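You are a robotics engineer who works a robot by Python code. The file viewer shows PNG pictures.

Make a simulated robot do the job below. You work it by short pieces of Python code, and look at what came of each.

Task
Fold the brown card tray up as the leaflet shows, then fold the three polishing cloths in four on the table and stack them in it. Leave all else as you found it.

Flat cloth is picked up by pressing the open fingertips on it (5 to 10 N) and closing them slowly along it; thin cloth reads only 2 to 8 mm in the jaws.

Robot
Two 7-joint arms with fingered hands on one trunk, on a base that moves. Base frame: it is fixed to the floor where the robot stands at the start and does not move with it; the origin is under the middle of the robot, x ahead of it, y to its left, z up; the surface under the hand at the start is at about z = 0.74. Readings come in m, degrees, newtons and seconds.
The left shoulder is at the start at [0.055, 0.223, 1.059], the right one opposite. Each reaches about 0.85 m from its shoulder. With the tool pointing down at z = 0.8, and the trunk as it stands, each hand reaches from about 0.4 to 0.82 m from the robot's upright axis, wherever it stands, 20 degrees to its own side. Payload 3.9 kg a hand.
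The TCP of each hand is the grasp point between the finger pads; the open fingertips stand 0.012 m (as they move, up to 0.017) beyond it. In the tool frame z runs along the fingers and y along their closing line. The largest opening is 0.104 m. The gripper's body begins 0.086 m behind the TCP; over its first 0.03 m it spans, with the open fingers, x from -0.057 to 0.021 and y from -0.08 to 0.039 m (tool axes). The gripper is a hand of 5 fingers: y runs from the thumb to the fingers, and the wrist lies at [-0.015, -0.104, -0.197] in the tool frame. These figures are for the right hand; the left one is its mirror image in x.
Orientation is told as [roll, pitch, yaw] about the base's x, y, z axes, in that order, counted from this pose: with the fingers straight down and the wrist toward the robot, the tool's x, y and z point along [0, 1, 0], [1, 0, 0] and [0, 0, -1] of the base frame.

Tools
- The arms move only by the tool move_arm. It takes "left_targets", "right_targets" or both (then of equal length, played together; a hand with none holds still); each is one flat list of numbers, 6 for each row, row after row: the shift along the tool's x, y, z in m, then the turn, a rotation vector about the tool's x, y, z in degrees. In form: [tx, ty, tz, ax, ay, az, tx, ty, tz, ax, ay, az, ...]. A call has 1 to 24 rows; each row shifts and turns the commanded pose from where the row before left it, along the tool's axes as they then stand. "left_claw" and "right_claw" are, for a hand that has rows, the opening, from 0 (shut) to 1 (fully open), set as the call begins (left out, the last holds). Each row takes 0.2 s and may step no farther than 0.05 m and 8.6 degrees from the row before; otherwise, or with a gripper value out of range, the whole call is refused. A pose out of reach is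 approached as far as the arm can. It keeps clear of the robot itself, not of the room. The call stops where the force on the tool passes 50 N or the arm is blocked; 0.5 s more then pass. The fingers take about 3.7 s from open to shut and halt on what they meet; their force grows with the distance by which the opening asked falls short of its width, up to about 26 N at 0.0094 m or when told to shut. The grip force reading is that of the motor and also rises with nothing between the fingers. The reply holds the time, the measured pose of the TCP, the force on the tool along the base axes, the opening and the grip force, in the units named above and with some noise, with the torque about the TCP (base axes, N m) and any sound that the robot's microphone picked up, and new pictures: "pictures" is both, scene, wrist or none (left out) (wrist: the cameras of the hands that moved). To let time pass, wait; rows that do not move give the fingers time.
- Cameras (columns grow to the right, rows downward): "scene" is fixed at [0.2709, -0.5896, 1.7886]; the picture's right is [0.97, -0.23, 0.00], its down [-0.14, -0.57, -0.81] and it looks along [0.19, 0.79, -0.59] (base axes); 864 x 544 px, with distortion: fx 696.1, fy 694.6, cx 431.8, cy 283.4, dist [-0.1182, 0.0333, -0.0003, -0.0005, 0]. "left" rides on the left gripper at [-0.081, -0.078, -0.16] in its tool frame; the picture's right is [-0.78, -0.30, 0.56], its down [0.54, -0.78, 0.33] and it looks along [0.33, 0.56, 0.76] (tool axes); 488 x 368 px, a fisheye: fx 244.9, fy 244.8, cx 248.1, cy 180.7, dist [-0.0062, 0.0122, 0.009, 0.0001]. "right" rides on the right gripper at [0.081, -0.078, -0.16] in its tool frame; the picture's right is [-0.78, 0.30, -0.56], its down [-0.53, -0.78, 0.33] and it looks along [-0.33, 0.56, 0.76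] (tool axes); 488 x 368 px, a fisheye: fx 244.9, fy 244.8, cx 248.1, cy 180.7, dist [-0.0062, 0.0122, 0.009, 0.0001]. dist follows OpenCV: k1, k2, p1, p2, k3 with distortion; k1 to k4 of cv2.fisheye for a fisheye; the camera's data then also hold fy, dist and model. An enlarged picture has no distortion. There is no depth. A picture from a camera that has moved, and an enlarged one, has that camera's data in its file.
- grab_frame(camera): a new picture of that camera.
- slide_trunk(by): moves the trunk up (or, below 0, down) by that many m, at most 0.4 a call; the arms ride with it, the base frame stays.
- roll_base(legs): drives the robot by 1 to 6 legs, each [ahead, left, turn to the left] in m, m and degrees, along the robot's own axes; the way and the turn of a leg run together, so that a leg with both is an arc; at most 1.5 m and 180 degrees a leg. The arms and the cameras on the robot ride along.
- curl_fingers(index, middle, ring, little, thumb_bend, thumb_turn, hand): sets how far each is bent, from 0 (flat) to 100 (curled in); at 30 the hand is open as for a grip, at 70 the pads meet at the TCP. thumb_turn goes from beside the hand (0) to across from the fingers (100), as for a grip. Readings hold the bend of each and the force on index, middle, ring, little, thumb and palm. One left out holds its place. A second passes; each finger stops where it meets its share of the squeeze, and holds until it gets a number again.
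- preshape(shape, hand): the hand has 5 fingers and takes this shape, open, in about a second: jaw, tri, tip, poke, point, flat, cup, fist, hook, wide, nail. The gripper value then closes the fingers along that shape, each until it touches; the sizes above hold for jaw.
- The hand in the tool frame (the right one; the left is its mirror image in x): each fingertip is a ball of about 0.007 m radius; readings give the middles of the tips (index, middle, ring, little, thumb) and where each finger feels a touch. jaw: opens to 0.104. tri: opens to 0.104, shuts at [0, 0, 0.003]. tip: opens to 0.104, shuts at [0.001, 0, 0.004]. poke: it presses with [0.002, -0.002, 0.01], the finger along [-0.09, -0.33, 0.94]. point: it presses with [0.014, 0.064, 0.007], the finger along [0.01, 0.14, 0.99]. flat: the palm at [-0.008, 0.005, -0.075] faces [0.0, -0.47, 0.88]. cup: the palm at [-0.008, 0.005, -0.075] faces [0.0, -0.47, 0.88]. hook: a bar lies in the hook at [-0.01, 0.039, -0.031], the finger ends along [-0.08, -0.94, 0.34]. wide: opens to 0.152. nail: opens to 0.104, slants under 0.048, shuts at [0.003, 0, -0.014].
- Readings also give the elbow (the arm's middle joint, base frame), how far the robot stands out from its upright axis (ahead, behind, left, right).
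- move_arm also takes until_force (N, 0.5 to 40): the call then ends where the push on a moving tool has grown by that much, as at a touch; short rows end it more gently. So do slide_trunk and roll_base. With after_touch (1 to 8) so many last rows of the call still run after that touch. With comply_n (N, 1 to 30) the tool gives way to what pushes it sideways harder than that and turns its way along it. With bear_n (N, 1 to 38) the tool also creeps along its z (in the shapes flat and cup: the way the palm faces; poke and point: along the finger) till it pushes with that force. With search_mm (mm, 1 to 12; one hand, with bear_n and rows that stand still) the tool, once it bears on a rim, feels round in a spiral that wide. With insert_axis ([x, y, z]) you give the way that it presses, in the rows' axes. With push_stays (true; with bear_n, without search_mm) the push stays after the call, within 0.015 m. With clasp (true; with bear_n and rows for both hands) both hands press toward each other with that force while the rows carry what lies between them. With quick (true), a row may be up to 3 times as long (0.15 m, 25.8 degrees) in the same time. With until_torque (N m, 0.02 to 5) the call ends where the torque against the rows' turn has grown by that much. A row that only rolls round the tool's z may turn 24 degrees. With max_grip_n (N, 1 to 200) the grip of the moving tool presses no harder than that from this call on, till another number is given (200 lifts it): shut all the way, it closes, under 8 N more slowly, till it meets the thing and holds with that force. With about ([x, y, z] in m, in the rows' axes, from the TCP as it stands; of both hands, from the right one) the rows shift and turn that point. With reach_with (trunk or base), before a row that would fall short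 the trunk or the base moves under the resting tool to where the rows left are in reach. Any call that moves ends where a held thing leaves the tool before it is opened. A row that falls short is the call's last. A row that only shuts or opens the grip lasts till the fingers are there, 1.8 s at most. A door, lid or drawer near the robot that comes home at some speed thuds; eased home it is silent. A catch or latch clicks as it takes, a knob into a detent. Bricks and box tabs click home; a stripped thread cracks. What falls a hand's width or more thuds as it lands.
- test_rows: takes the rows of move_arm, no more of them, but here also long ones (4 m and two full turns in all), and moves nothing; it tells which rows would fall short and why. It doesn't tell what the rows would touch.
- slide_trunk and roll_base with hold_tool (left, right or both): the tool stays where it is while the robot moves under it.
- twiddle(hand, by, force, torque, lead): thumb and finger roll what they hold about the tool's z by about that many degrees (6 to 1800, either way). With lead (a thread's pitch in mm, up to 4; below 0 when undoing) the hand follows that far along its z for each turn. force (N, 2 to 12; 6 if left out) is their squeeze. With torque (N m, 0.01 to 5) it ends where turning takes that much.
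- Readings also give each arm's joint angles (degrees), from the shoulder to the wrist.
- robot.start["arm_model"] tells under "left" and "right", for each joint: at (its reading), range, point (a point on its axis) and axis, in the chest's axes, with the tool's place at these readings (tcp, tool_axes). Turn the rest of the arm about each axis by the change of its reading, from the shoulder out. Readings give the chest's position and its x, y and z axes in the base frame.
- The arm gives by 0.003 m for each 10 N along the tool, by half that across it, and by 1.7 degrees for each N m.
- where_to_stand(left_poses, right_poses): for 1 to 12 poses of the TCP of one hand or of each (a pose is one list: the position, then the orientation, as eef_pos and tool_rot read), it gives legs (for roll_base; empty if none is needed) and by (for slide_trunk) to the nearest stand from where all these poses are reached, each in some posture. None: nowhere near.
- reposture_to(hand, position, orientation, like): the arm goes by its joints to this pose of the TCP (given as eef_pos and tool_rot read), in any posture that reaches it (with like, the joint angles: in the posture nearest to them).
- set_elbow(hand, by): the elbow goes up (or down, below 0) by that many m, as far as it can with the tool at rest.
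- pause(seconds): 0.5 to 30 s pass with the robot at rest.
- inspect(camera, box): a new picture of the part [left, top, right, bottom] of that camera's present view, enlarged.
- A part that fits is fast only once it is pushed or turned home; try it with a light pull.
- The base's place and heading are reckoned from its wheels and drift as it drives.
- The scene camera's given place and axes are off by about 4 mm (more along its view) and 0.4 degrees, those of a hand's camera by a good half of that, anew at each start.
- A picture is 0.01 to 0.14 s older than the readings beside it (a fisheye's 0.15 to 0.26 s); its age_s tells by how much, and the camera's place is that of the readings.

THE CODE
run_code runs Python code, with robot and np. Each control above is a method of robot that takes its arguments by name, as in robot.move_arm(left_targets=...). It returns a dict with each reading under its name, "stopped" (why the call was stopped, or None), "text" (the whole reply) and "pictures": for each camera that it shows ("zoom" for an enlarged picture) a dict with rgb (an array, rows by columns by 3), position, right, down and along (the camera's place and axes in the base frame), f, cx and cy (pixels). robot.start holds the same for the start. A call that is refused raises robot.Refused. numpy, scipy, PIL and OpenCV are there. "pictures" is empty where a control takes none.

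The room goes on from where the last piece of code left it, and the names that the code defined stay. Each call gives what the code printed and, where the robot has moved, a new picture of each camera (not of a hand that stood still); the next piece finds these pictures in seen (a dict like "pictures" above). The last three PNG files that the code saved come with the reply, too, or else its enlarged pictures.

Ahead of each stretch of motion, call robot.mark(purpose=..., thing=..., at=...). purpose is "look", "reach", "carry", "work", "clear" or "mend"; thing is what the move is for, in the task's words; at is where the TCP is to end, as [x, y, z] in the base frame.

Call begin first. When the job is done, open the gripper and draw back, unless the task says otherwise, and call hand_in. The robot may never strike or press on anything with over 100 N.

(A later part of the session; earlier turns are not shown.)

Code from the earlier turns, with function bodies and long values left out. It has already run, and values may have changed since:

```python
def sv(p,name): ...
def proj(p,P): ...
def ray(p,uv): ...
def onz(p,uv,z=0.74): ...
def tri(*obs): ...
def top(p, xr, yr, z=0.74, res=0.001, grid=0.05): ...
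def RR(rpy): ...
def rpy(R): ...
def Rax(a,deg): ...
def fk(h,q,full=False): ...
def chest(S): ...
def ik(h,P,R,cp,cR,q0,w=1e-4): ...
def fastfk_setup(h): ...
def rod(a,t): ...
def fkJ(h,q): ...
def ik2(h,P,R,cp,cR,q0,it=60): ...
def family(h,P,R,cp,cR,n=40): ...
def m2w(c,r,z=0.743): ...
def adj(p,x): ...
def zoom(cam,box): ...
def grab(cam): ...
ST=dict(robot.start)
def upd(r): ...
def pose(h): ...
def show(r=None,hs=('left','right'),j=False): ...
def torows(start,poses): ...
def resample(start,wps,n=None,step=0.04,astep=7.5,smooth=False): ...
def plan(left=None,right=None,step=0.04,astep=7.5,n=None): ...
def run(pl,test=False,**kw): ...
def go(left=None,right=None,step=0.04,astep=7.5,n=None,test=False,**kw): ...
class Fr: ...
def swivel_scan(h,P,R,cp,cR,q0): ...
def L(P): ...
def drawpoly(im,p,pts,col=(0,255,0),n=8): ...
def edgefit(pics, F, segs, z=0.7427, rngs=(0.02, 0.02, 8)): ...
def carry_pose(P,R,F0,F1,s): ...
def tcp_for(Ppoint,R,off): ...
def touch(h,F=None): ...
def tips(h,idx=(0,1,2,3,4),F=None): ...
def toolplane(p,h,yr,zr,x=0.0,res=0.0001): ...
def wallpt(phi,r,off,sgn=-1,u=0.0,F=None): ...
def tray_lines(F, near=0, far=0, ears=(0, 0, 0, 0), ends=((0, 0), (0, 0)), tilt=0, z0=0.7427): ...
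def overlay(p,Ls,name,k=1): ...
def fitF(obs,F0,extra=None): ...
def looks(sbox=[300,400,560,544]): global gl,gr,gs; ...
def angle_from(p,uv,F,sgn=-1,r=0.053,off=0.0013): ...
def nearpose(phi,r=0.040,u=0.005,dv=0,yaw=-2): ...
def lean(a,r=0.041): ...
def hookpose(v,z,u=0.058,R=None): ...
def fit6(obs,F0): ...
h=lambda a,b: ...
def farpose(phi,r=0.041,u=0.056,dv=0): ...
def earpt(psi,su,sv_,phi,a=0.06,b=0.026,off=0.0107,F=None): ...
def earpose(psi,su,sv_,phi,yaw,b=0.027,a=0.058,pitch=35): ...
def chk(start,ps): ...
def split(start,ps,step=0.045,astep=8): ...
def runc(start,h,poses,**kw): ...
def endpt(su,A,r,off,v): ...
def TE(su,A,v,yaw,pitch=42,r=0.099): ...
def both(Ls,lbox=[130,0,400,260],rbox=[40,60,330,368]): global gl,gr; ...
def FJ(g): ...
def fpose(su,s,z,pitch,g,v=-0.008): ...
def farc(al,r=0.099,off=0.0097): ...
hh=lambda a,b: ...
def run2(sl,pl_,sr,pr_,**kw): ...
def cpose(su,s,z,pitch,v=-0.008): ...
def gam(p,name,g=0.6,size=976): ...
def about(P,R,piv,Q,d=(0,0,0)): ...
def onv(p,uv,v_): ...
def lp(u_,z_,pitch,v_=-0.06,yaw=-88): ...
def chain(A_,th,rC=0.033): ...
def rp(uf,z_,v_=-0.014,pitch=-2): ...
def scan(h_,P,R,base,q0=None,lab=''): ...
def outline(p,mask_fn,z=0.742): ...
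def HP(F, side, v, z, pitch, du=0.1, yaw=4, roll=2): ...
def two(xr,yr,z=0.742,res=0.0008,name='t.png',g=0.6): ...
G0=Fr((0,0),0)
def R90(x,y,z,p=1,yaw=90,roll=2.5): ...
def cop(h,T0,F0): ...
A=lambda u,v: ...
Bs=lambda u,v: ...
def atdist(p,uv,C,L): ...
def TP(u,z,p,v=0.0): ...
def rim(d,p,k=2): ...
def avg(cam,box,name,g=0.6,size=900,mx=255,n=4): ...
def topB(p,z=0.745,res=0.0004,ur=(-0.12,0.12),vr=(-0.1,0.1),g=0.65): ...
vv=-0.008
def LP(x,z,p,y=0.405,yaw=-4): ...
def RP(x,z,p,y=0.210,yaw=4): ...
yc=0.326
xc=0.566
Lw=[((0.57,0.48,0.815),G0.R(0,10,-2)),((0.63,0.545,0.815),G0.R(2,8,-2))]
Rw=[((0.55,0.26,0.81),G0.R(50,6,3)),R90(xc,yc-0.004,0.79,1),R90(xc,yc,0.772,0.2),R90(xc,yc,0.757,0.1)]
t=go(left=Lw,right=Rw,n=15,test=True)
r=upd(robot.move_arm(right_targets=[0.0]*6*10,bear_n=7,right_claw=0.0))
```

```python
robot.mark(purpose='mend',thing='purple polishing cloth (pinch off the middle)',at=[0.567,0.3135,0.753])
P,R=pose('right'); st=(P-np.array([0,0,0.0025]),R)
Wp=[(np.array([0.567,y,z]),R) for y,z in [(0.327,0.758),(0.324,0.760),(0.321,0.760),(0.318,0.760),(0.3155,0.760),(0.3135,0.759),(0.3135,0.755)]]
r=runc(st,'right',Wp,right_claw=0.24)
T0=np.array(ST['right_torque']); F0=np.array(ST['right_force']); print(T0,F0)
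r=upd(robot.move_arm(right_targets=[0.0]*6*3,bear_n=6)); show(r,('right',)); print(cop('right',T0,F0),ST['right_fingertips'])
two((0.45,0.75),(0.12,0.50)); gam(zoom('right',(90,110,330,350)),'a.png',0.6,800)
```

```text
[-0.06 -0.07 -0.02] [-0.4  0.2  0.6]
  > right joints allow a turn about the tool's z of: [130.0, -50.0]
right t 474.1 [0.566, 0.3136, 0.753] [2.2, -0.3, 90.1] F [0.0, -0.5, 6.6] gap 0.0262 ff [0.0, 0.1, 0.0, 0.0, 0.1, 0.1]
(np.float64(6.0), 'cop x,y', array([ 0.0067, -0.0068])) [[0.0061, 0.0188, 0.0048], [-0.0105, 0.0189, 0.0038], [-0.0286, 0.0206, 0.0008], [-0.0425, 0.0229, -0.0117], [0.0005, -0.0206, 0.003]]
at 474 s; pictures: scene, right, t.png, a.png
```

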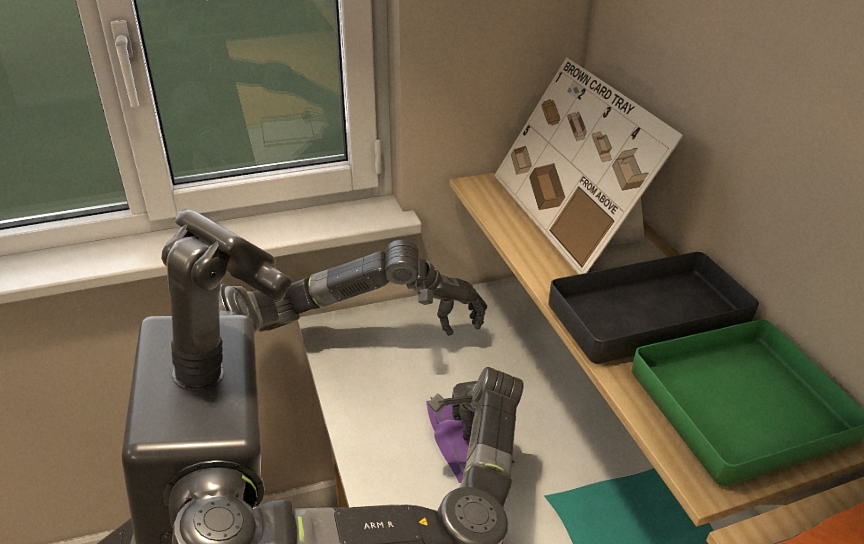

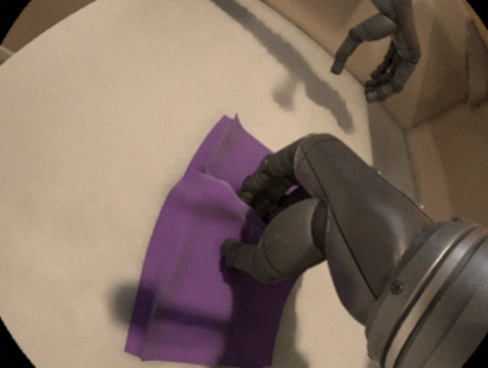

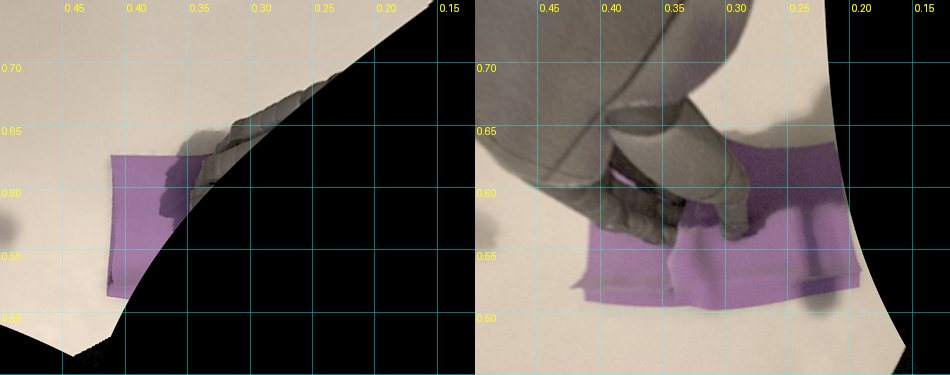

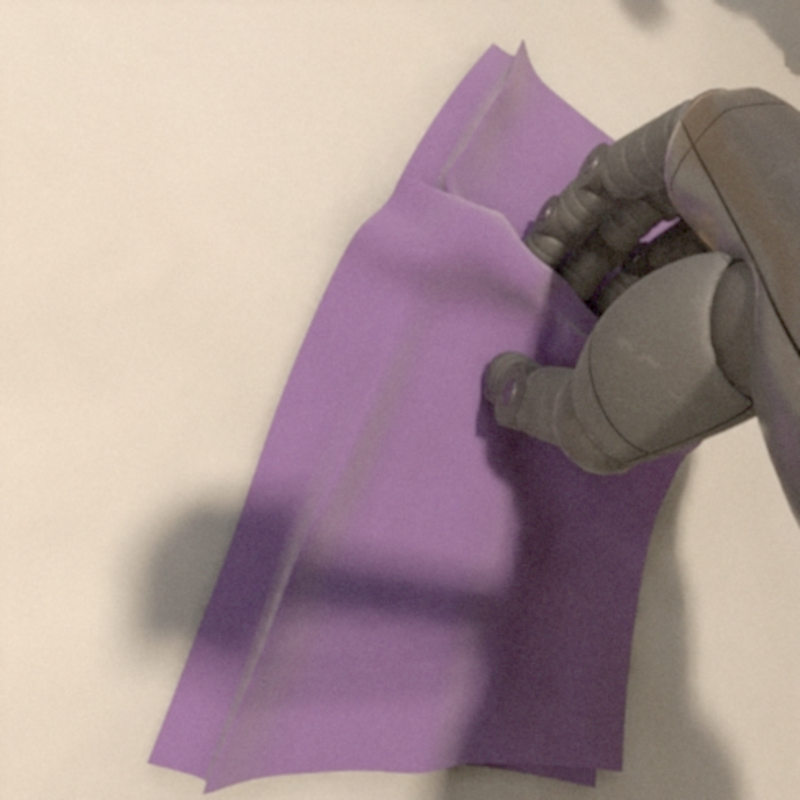

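```python
robot.mark(purpose='work',thing='purple polishing cloth (second fold)',at=[0.566,0.265,0.872])
r=upd(robot.move_arm(right_targets=[0.0]*6*6,bear_n=6,right_claw=0.0))
show(r,('right',)); print(ST['right_fingertips'])
two((0.45,0.75),(0.12,0.50))
P,R=pose('right'); st=(P-np.array([0,0,0.002]),R)
r=runc(st,'right',resample(st,[R90(0.566,0.31,0.80,0),R90(0.566,0.29,0.855,0),R90(0.566,0.258,0.874,0)],9))
show(r,('right',))
gam(zoom('right',(100,120,340,340)),'a.png',0.7,800); gam(zoom('scene',(400,360,540,500)),'b.png',0.7,900)
```

```text
> right joints allow a turn about the tool's z of: [130.0, -50.0]
right t 476.9 [0.5657, 0.3135, 0.754] [2.3, -0.2, 90.1] F [-0.6, -1.0, 6.5] gap 0.0 ff [0.0, 0.0, 0.0, 0.1, 0.0, 0.1]
[[0.0062, 0.0033, 0.0045], [-0.0112, 0.0044, 0.0042], [-0.0273, -0.0006, 0.0019], [-0.0429, 0.0009, -0.0123], [0.0014, -0.0108, 0.0044]]
  > right joints allow a turn about the tool's z of: [160.0, -70.0]
right t 479.2 [0.5658, 0.2579, 0.8736] [2.3, -0.2, 90.1] F [-0.2, 0.3, 0.3] gap 0.0 ff [0.1, 0.0, 0.0, 0.0, 0.0, 0.1]
at 480 s; pictures: scene, right, t.png, a.png, b.png
```

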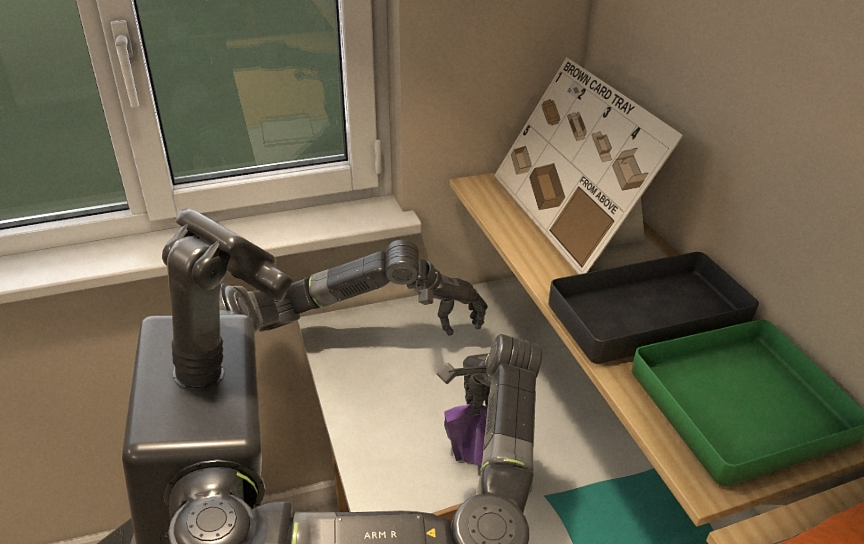

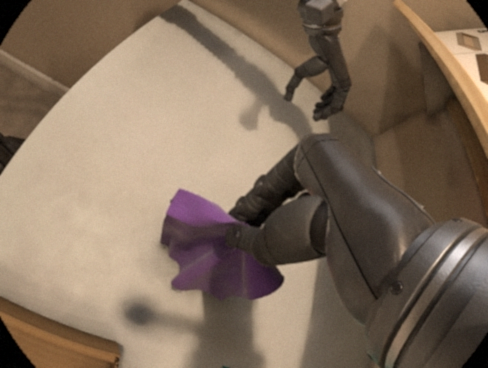

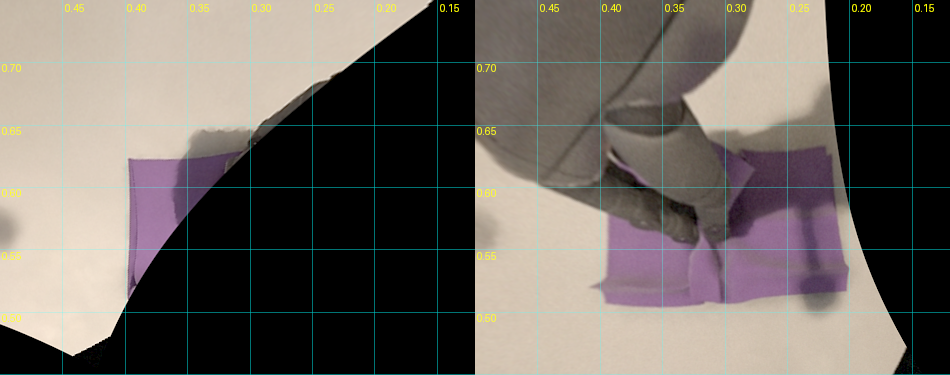

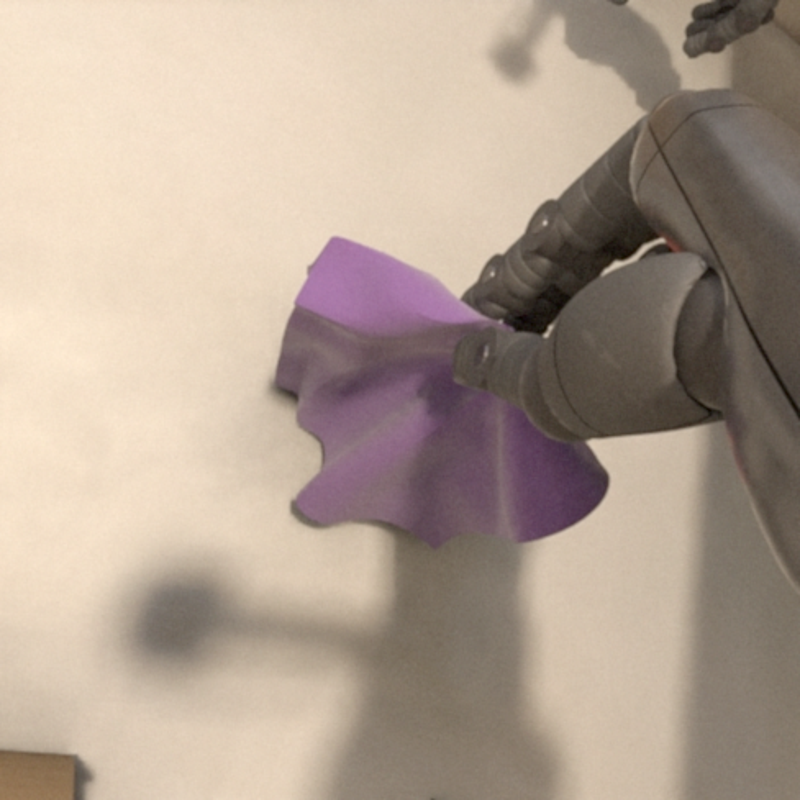

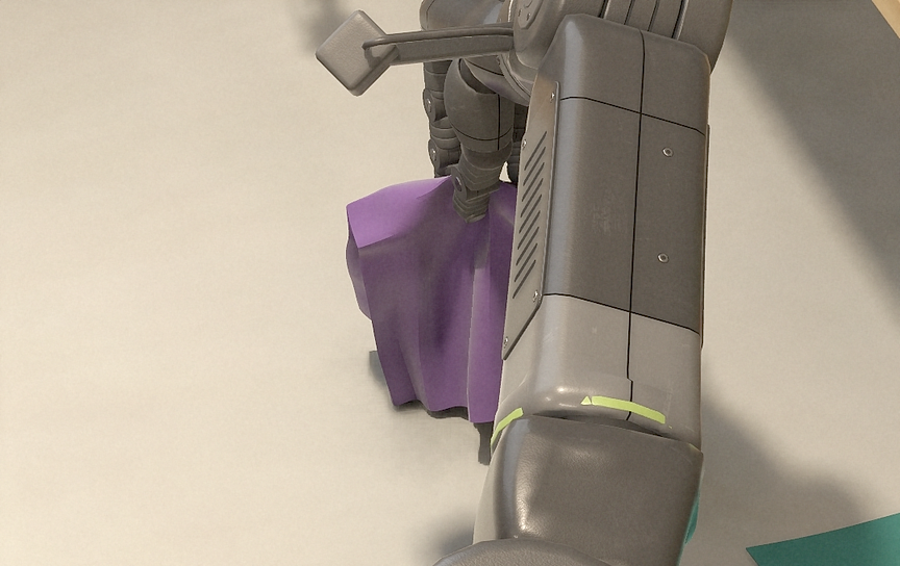

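```python
za=zoom('right',(100,120,340,340)); zb=zoom('scene',(400,360,540,500)); ka=488/800; kb=zb['rgb'].shape[1]/900
print(tri(A(277,388),Bs(395,405)),tri(A(297,508),Bs(487,422)),tri(A(296,305),Bs(358,247)),tri(A(333,238),Bs(347,207)),sep='\n')
pl=grab('left'); gam(pl,'a.png',0.6); avg('scene',(435,400,495,475),'b.png',0.55,900,200,2)
```

```text
(array([0.5296, 0.2407, 0.7475]), [np.float64(0.0006331736288447075), np.float64(0.0006331736288447505)])
(array([0.5576, 0.1996, 0.7743]), [np.float64(0.003177902351446897), np.float64(0.003177902351446957)])
(array([0.5077, 0.2365, 0.8659]), [np.float64(0.00029134116675866496), np.float64(0.0002913411667585996)])
(array([0.5072, 0.2562, 0.8715]), [np.float64(0.00015720448531524), np.float64(0.00015720448531520616)])
at 480 s; pictures: a.png, b.png
```

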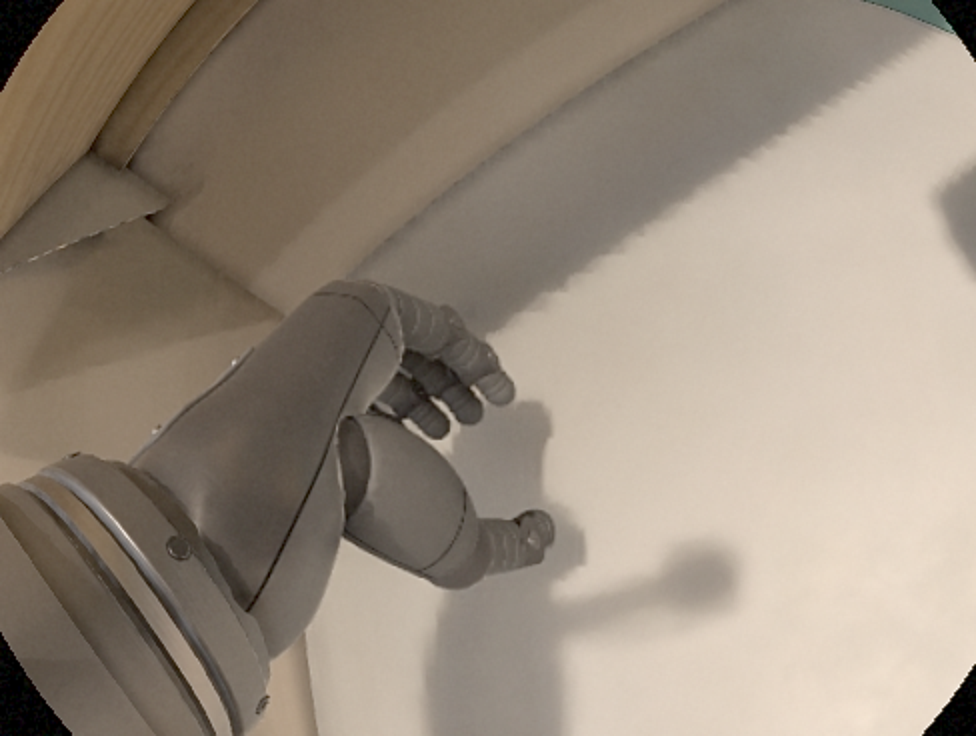

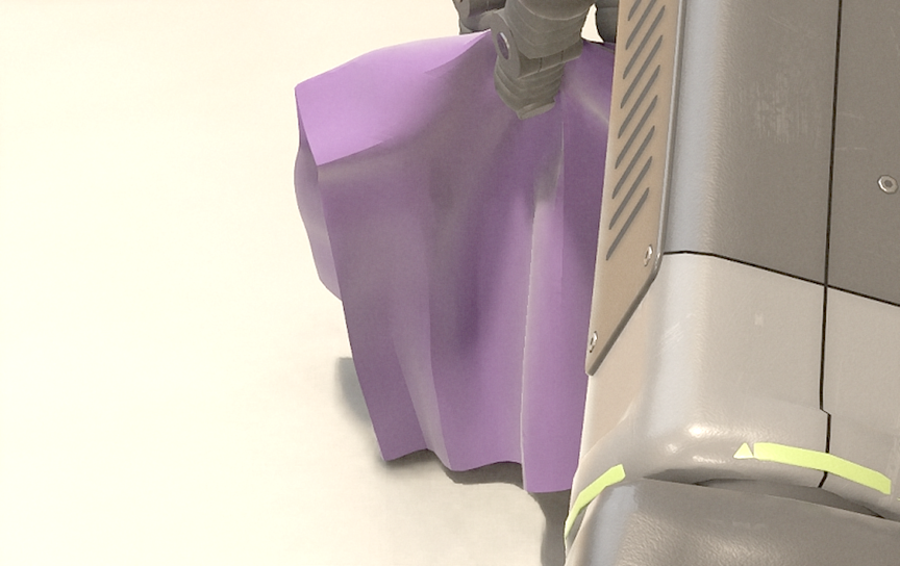

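```python
W=[(0.285,0.858,-3),(0.315,0.834,-7),(0.345,0.80,-11),(0.364,0.773,-14),(0.373,0.764,-15)]
Rw=[R90(0.566,y,z,p) for y,z,p in W]
robot.mark(purpose='work',thing='purple polishing cloth (second fold)',at=list(Rw[-1][0]))
r=go(right=Rw,n=11)
show(r,('right',),j=True)
gam(zoom('right',(80,130,340,368)),'a.png',0.7,800); gam(zoom('scene',(400,360,540,500)),'b.png',0.7,900)
```

```text
> right joints allow a turn about the tool's z of: [60.0, 0.0]
right t 482.8 [0.5651, 0.3724, 0.7638] [2.9, 15.3, 89.9] F [-0.4, 0.1, 1.3] gap 0.0 ff [0.1, 0.0, 0.1, 0.1, 0.0, 0.0] q [89.2, -20.8, -89.3, 41.6, 93.6, -67.8, -29.1] el [0.431, 0.062, 1.007]
at 483 s; pictures: scene, right, a.png, b.png
```

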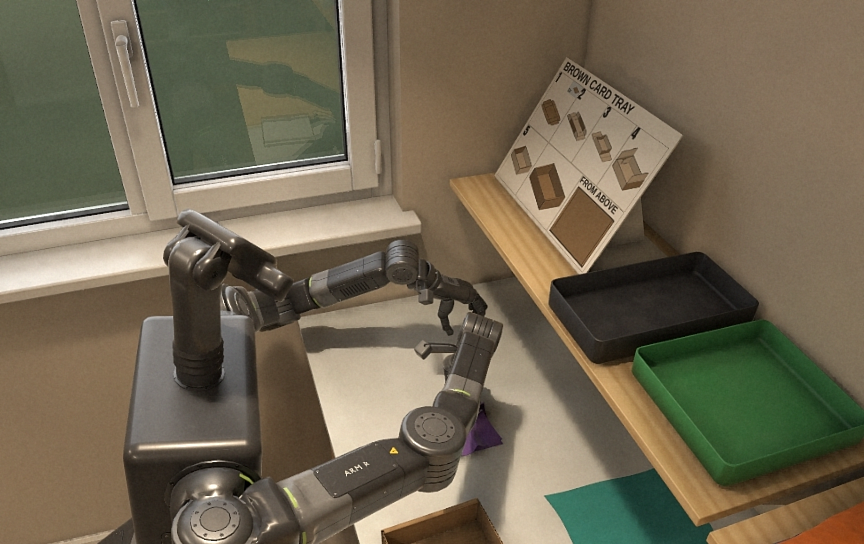

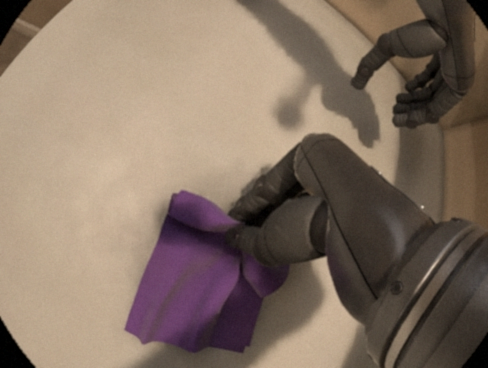

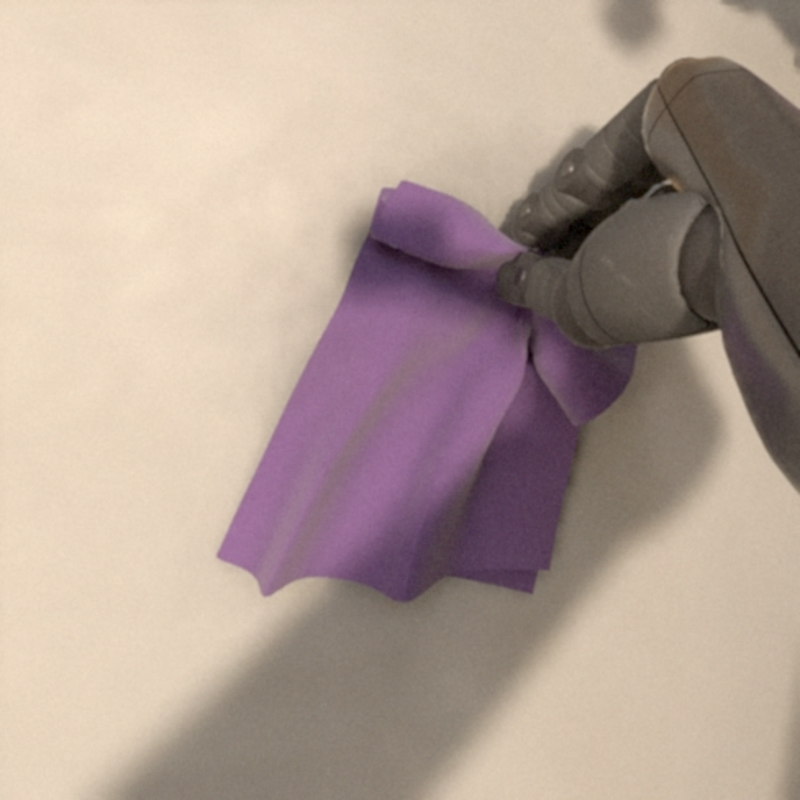

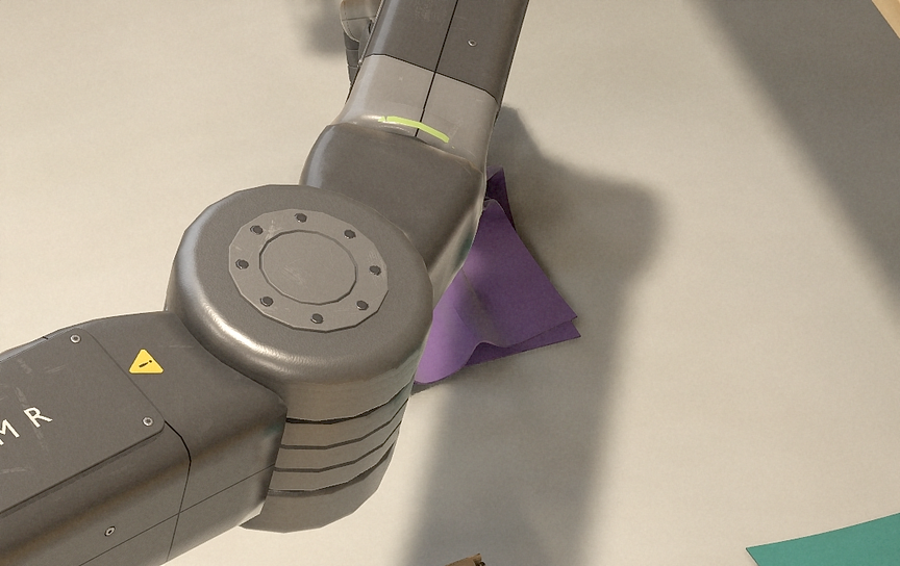

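```python
W=[(0.377,0.764,-12),(0.384,0.764,-9),(0.392,0.764,-6),(0.400,0.764,-3),(0.408,0.764,0),(0.417,0.764,0),(0.425,0.766,1),(0.425,0.782,3),(0.407,0.80,4),(0.38,0.805,4)]
Rw=[R90(0.566,y,z,p) for y,z,p in W]
robot.mark(purpose='clear',thing='purple polishing cloth (second fold)',at=list(Rw[-1][0]))
t=robot.test_rows(right_targets=torows(R90(0.566,0.373,0.764,-15),Rw)); print(t['text'][:120])
if 'every row' in t['text']:
    r=runc(R90(0.566,0.373,0.764,-15),'right',Rw,right_claw=0.4)
    show(r,('right',),j=True)
    gam(zoom('right',(80,130,340,368)),'a.png',0.7,800); avg('scene',(415,385,505,465),'b.png',0.55,900,200,2); two((0.45,0.75),(0.17,0.50))
```

```text
every row is in reach
right fingertips at the last pose, as now bent (base frame): [[0.56, 0.384, 0.801], [0.577, 0.384,
  > right joints allow a turn about the tool's z of: [100.0, -30.0]
right t 485.5 [0.5658, 0.3798, 0.8037] [2.5, -3.9, 89.9] F [-0.4, 0.3, 0.2] gap 0.0415 ff [0.1, 0.0, 0.0, 0.0, 0.0, 0.1] q [87.2, -7.3, -84.0, 60.9, 96.6, -54.3, -28.4] el [0.452, -0.011, 0.995]
at 486 s; pictures: scene, right, a.png, b.png, t.png
```

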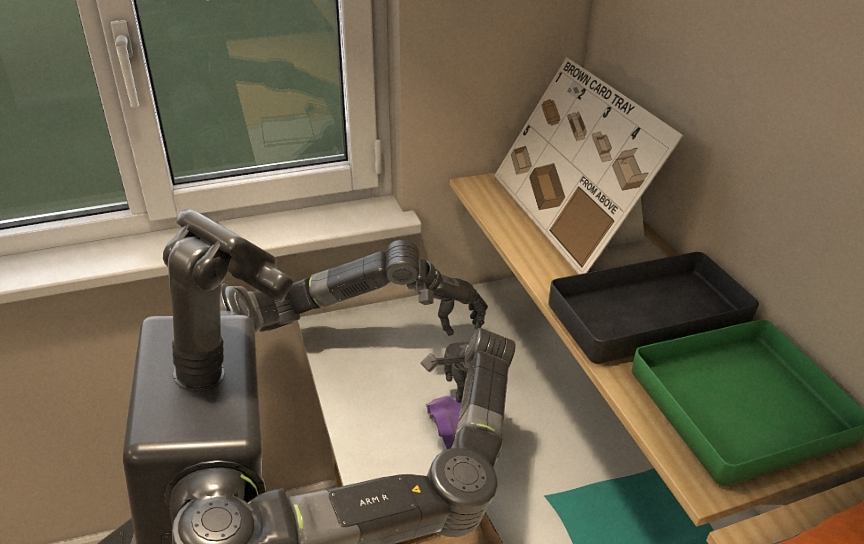

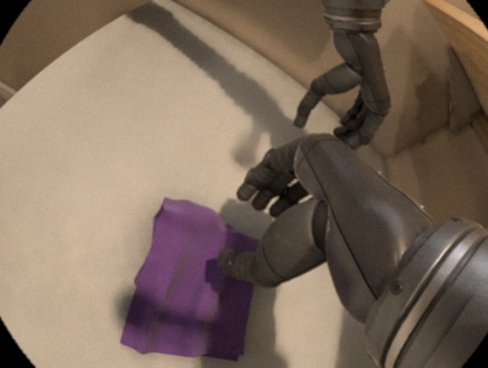

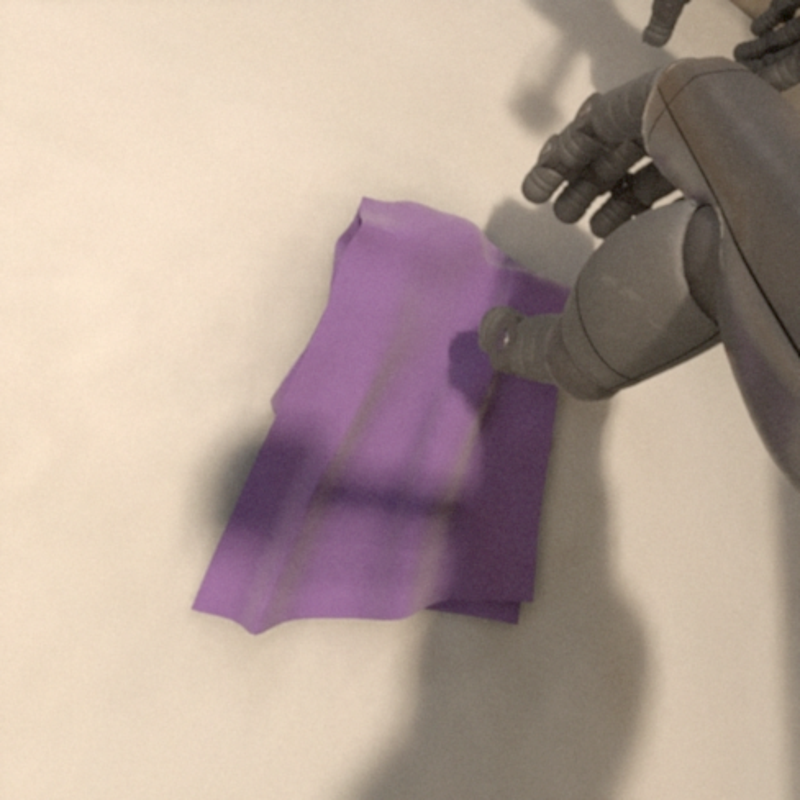

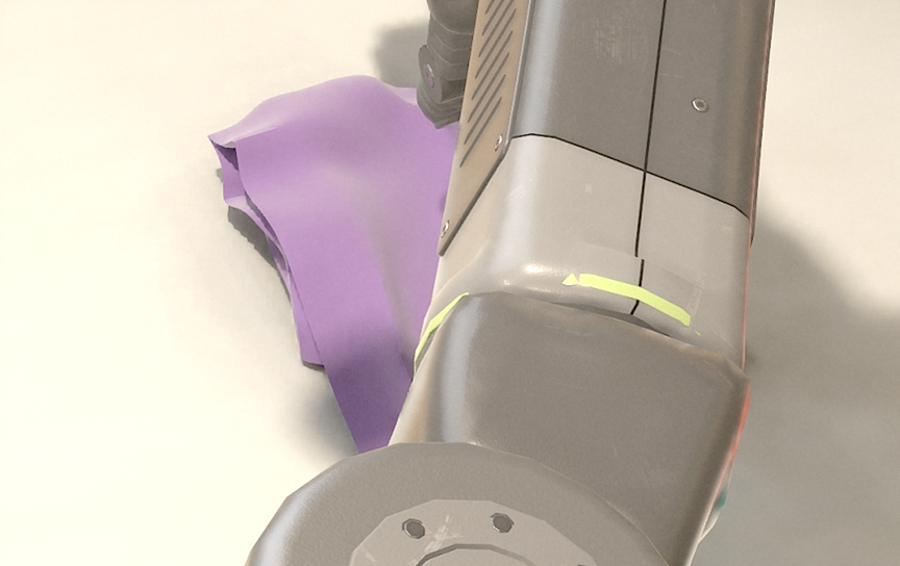

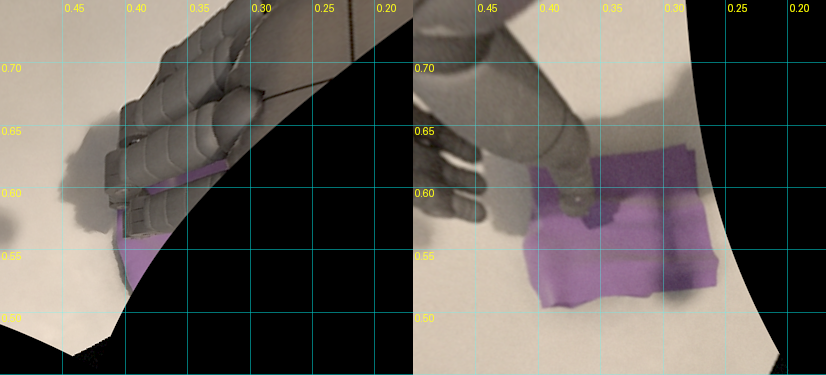

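```python
robot.mark(purpose='reach',thing='folded purple polishing cloth',at=[0.565,0.394,0.755])
r=go(right=[R90(0.565,0.394,0.785,1),R90(0.565,0.394,0.758,0.5)],n=4,right_claw=0.37)
T0=np.array(ST['right_torque']); F0=np.array(ST['right_force']); print(T0,F0)
r=upd(robot.move_arm(right_targets=[0.0]*6*3,bear_n=5))
show(r,('right',)); print(cop('right',T0,F0),ST['right_fingertips'])
gam(zoom('right',(100,140,330,368)),'a.png',0.6,800)
```

```text
[-0.07 -0.02  0.  ] [-0.1  0.2  0.5]
  > right joints allow a turn about the tool's z of: [80.0, -20.0]
right t 488.0 [0.5646, 0.3941, 0.7543] [2.8, -0.8, 89.9] F [-0.2, 0.1, 3.9] gap 0.0394 ff [0.0, 0.1, 0.0, 0.0, 0.1, 0.0]
(np.float64(3.4), 'cop x,y', array([-0.0208, -0.0231])) [[0.0057, 0.0269, 0.0036], [-0.0104, 0.0262, 0.0029], [-0.0272, 0.0273, 0.0003], [-0.0431, 0.0289, -0.0137], [0.0, -0.0268, 0.0031]]
at 488 s; pictures: scene, right, a.png
```

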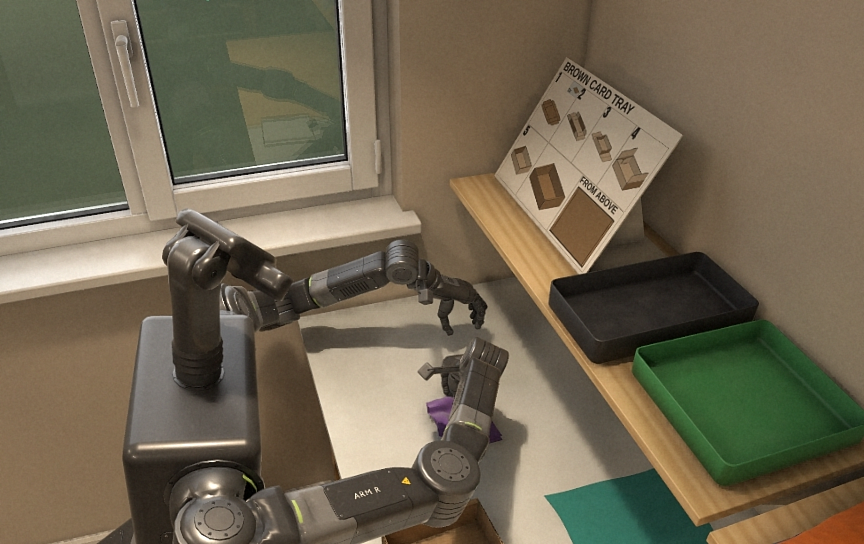

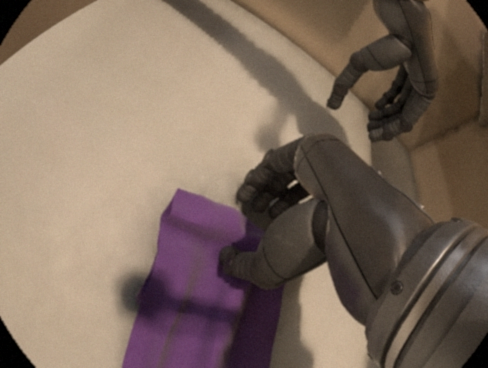

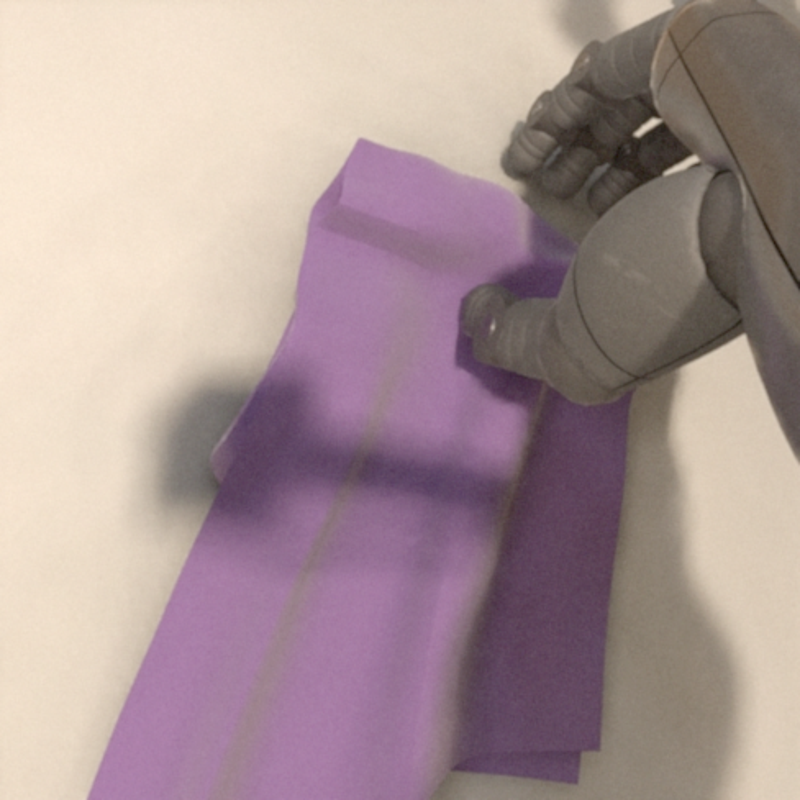

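```python
r=upd(robot.move_arm(right_targets=[0.0]*6*8,bear_n=4,right_claw=0.0))
show(r,('right',)); print(ST['right_fingertips'])
gam(zoom('right',(100,140,330,368)),'a.png',0.6,700)
robot.mark(purpose='carry',thing='folded purple polishing cloth',at=list(TP(0.04,0.775,-15,vv)[0]))
P,R=pose('right'); st=(P-np.array([0,0,0.001]),R)
r=runc(st,'right',resample(st,[R90(0.564,0.385,0.795,0),R90(0.56,0.35,0.855,0),R90(0.55,0.28,0.915,0)],9))
show(r,('right',)); print(ST['right_fingertips'])
gam(zoom('right',(110,130,330,350)),'b.png',0.7,800); avg('scene',(415,355,515,455),'c.png',0.55,900,200,1)
```

```text
> right joints allow a turn about the tool's z of: [80.0, -20.0]
right t 491.6 [0.5653, 0.3938, 0.7559] [2.8, -0.7, 89.9] F [0.5, -0.2, 3.5] gap 0.0 ff [0.1, 0.1, 0.1, 0.1, 0.1, 0.0]
[[0.0068, 0.005, 0.0049], [-0.0088, 0.0048, 0.0055], [-0.0271, 0.0, -0.0004], [-0.0427, 0.0018, -0.0128], [0.0024, -0.0095, 0.0043]]
  > right joints allow a turn about the tool's z of: [140.0, -70.0]
right t 493.9 [0.5494, 0.2804, 0.9153] [2.3, 0.2, 89.9] F [-0.4, 0.1, -0.1] gap 0.0 ff [0.0, 0.0, 0.0, 0.0, 0.1, 0.1]
[[0.0068, 0.005, 0.0049], [-0.0088, 0.0048, 0.0055], [-0.0271, 0.0, -0.0004], [-0.0427, 0.0018, -0.0128], [0.0019, -0.009, 0.0035]]
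at 496 s; pictures: scene, right, a.png, b.png, c.png
```

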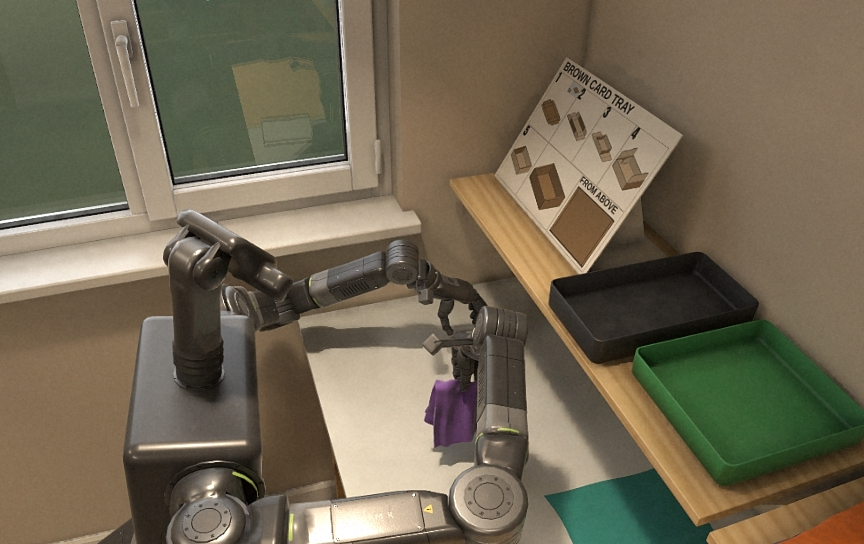

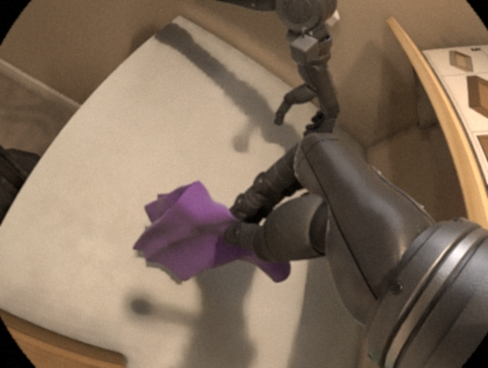

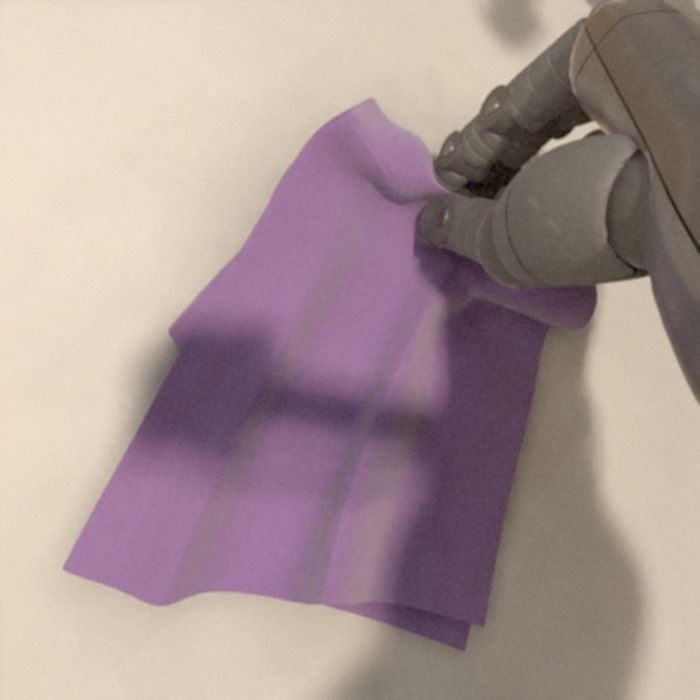

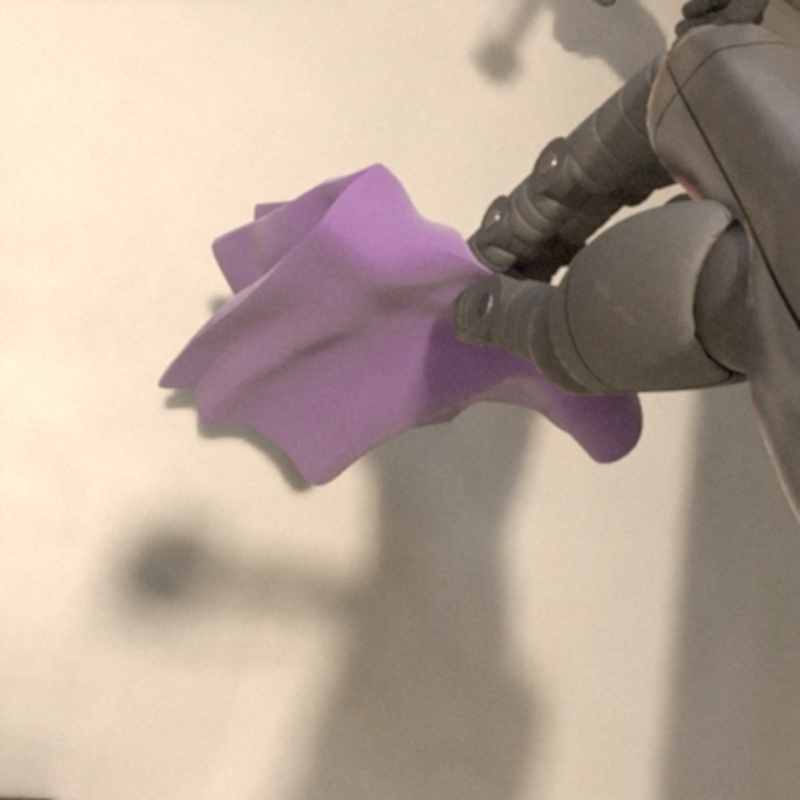

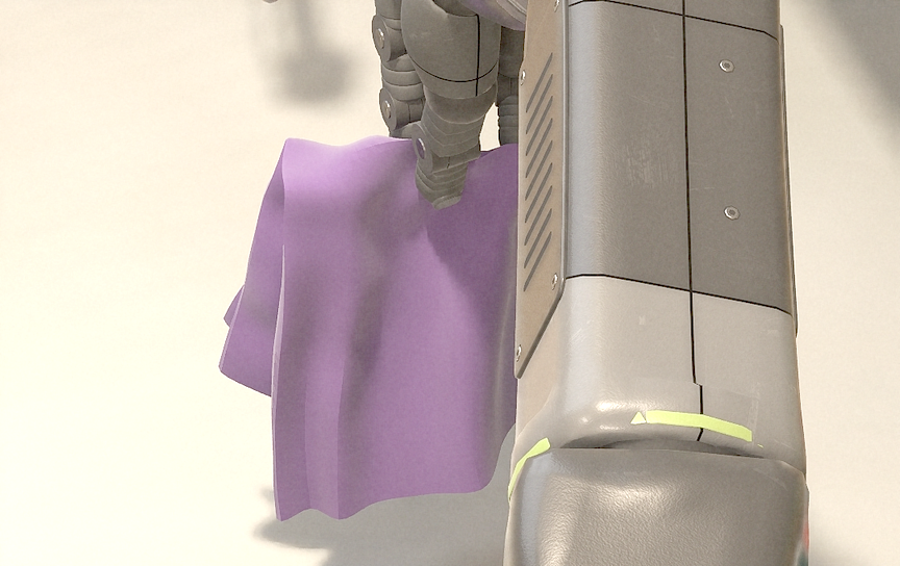

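```python
za=zoom('right',(110,130,330,350)); zb=zoom('scene',(415,355,515,455)); ka=488/800; kb=zb['rgb'].shape[1]/900
print(tri(A(213,245),Bs(220,370)),tri(A(255,205),Bs(224,320)),tri(A(160,386),Bs(280,519)),tri(A(318,485),Bs(485,490)),tri(A(380,165),Bs(288,139)),sep='\n')
gam(grab('left'),'a.png',0.6)
```

```text
(array([0.475 , 0.2764, 0.8352]), [np.float64(0.0005616439729364183), np.float64(0.0005616439729363161)])
(array([0.4801, 0.2941, 0.8394]), [np.float64(3.064601850149043e-05), np.float64(3.0646018501382966e-05)])
(array([0.4853, 0.2339, 0.8074]), [np.float64(0.0008782780735065884), np.float64(0.0008782780735066086)])
(array([0.55  , 0.2241, 0.8145]), [np.float64(0.0005442466630292291), np.float64(0.0005442466630290609)])
(array([0.4991, 0.2867, 0.9245]), [np.float64(0.00027535152913207026), np.float64(0.0002753515291321189)])
at 497 s; pictures: a.png
```

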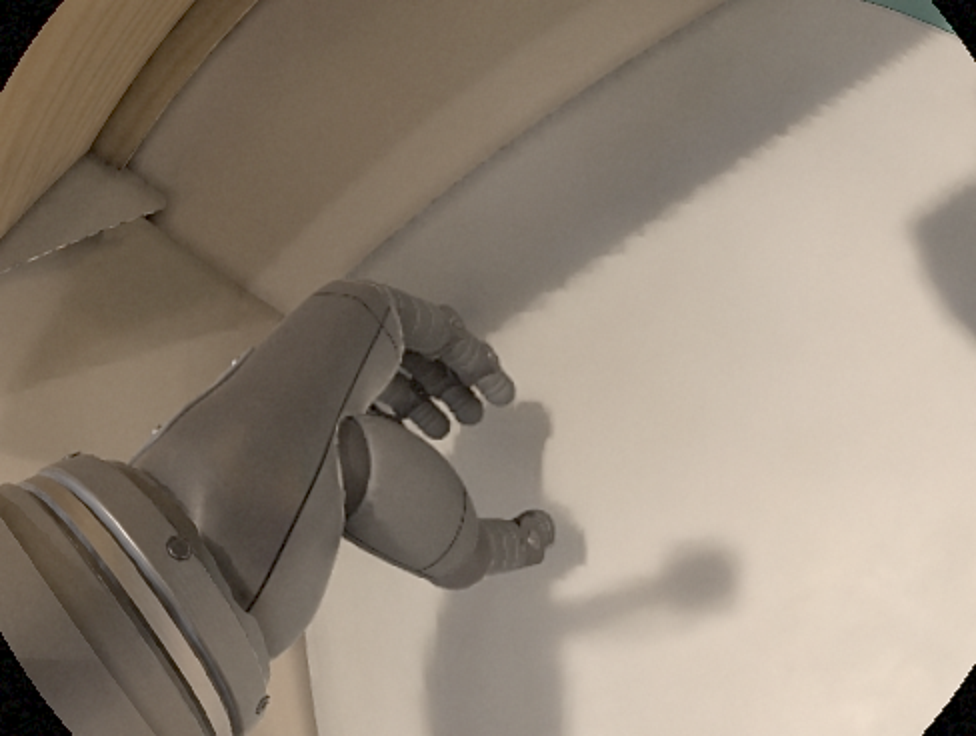

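```python
vv=0.004
Rw=[R90(0.51,0.16,0.93,0,94),TP(0.04,0.93,0,vv),TP(-0.02,0.92,0,vv),TP(-0.04,0.89,0,vv),TP(-0.048,0.865,0,vv)]
robot.mark(purpose='carry',thing='folded purple polishing cloth',at=list(TP(0.032,0.775,-14,vv)[0]))
r=go(right=Rw,n=14)
show(r,('right',),j=True)
avg('right',(90,160,310,368),'a.png',0.65,976,200,1); topB(grab('right'),0.75).save('t.png')
```

```text
> right joints allow a turn about the tool's z of: [190.0, -150.0]
right t 500.8 [0.473, -0.0576, 0.8651] [2.0, 0.0, 98.7] F [-0.1, -0.1, 0.2] gap 0.0 ff [0.0, 0.0, 0.0, 0.0, 0.1, 0.0] q [86.7, 65.1, -74.4, 112.5, 117.7, -75.0, -54.2] el [0.287, -0.361, 1.032]
at 501 s; pictures: scene, right, a.png, t.png
```

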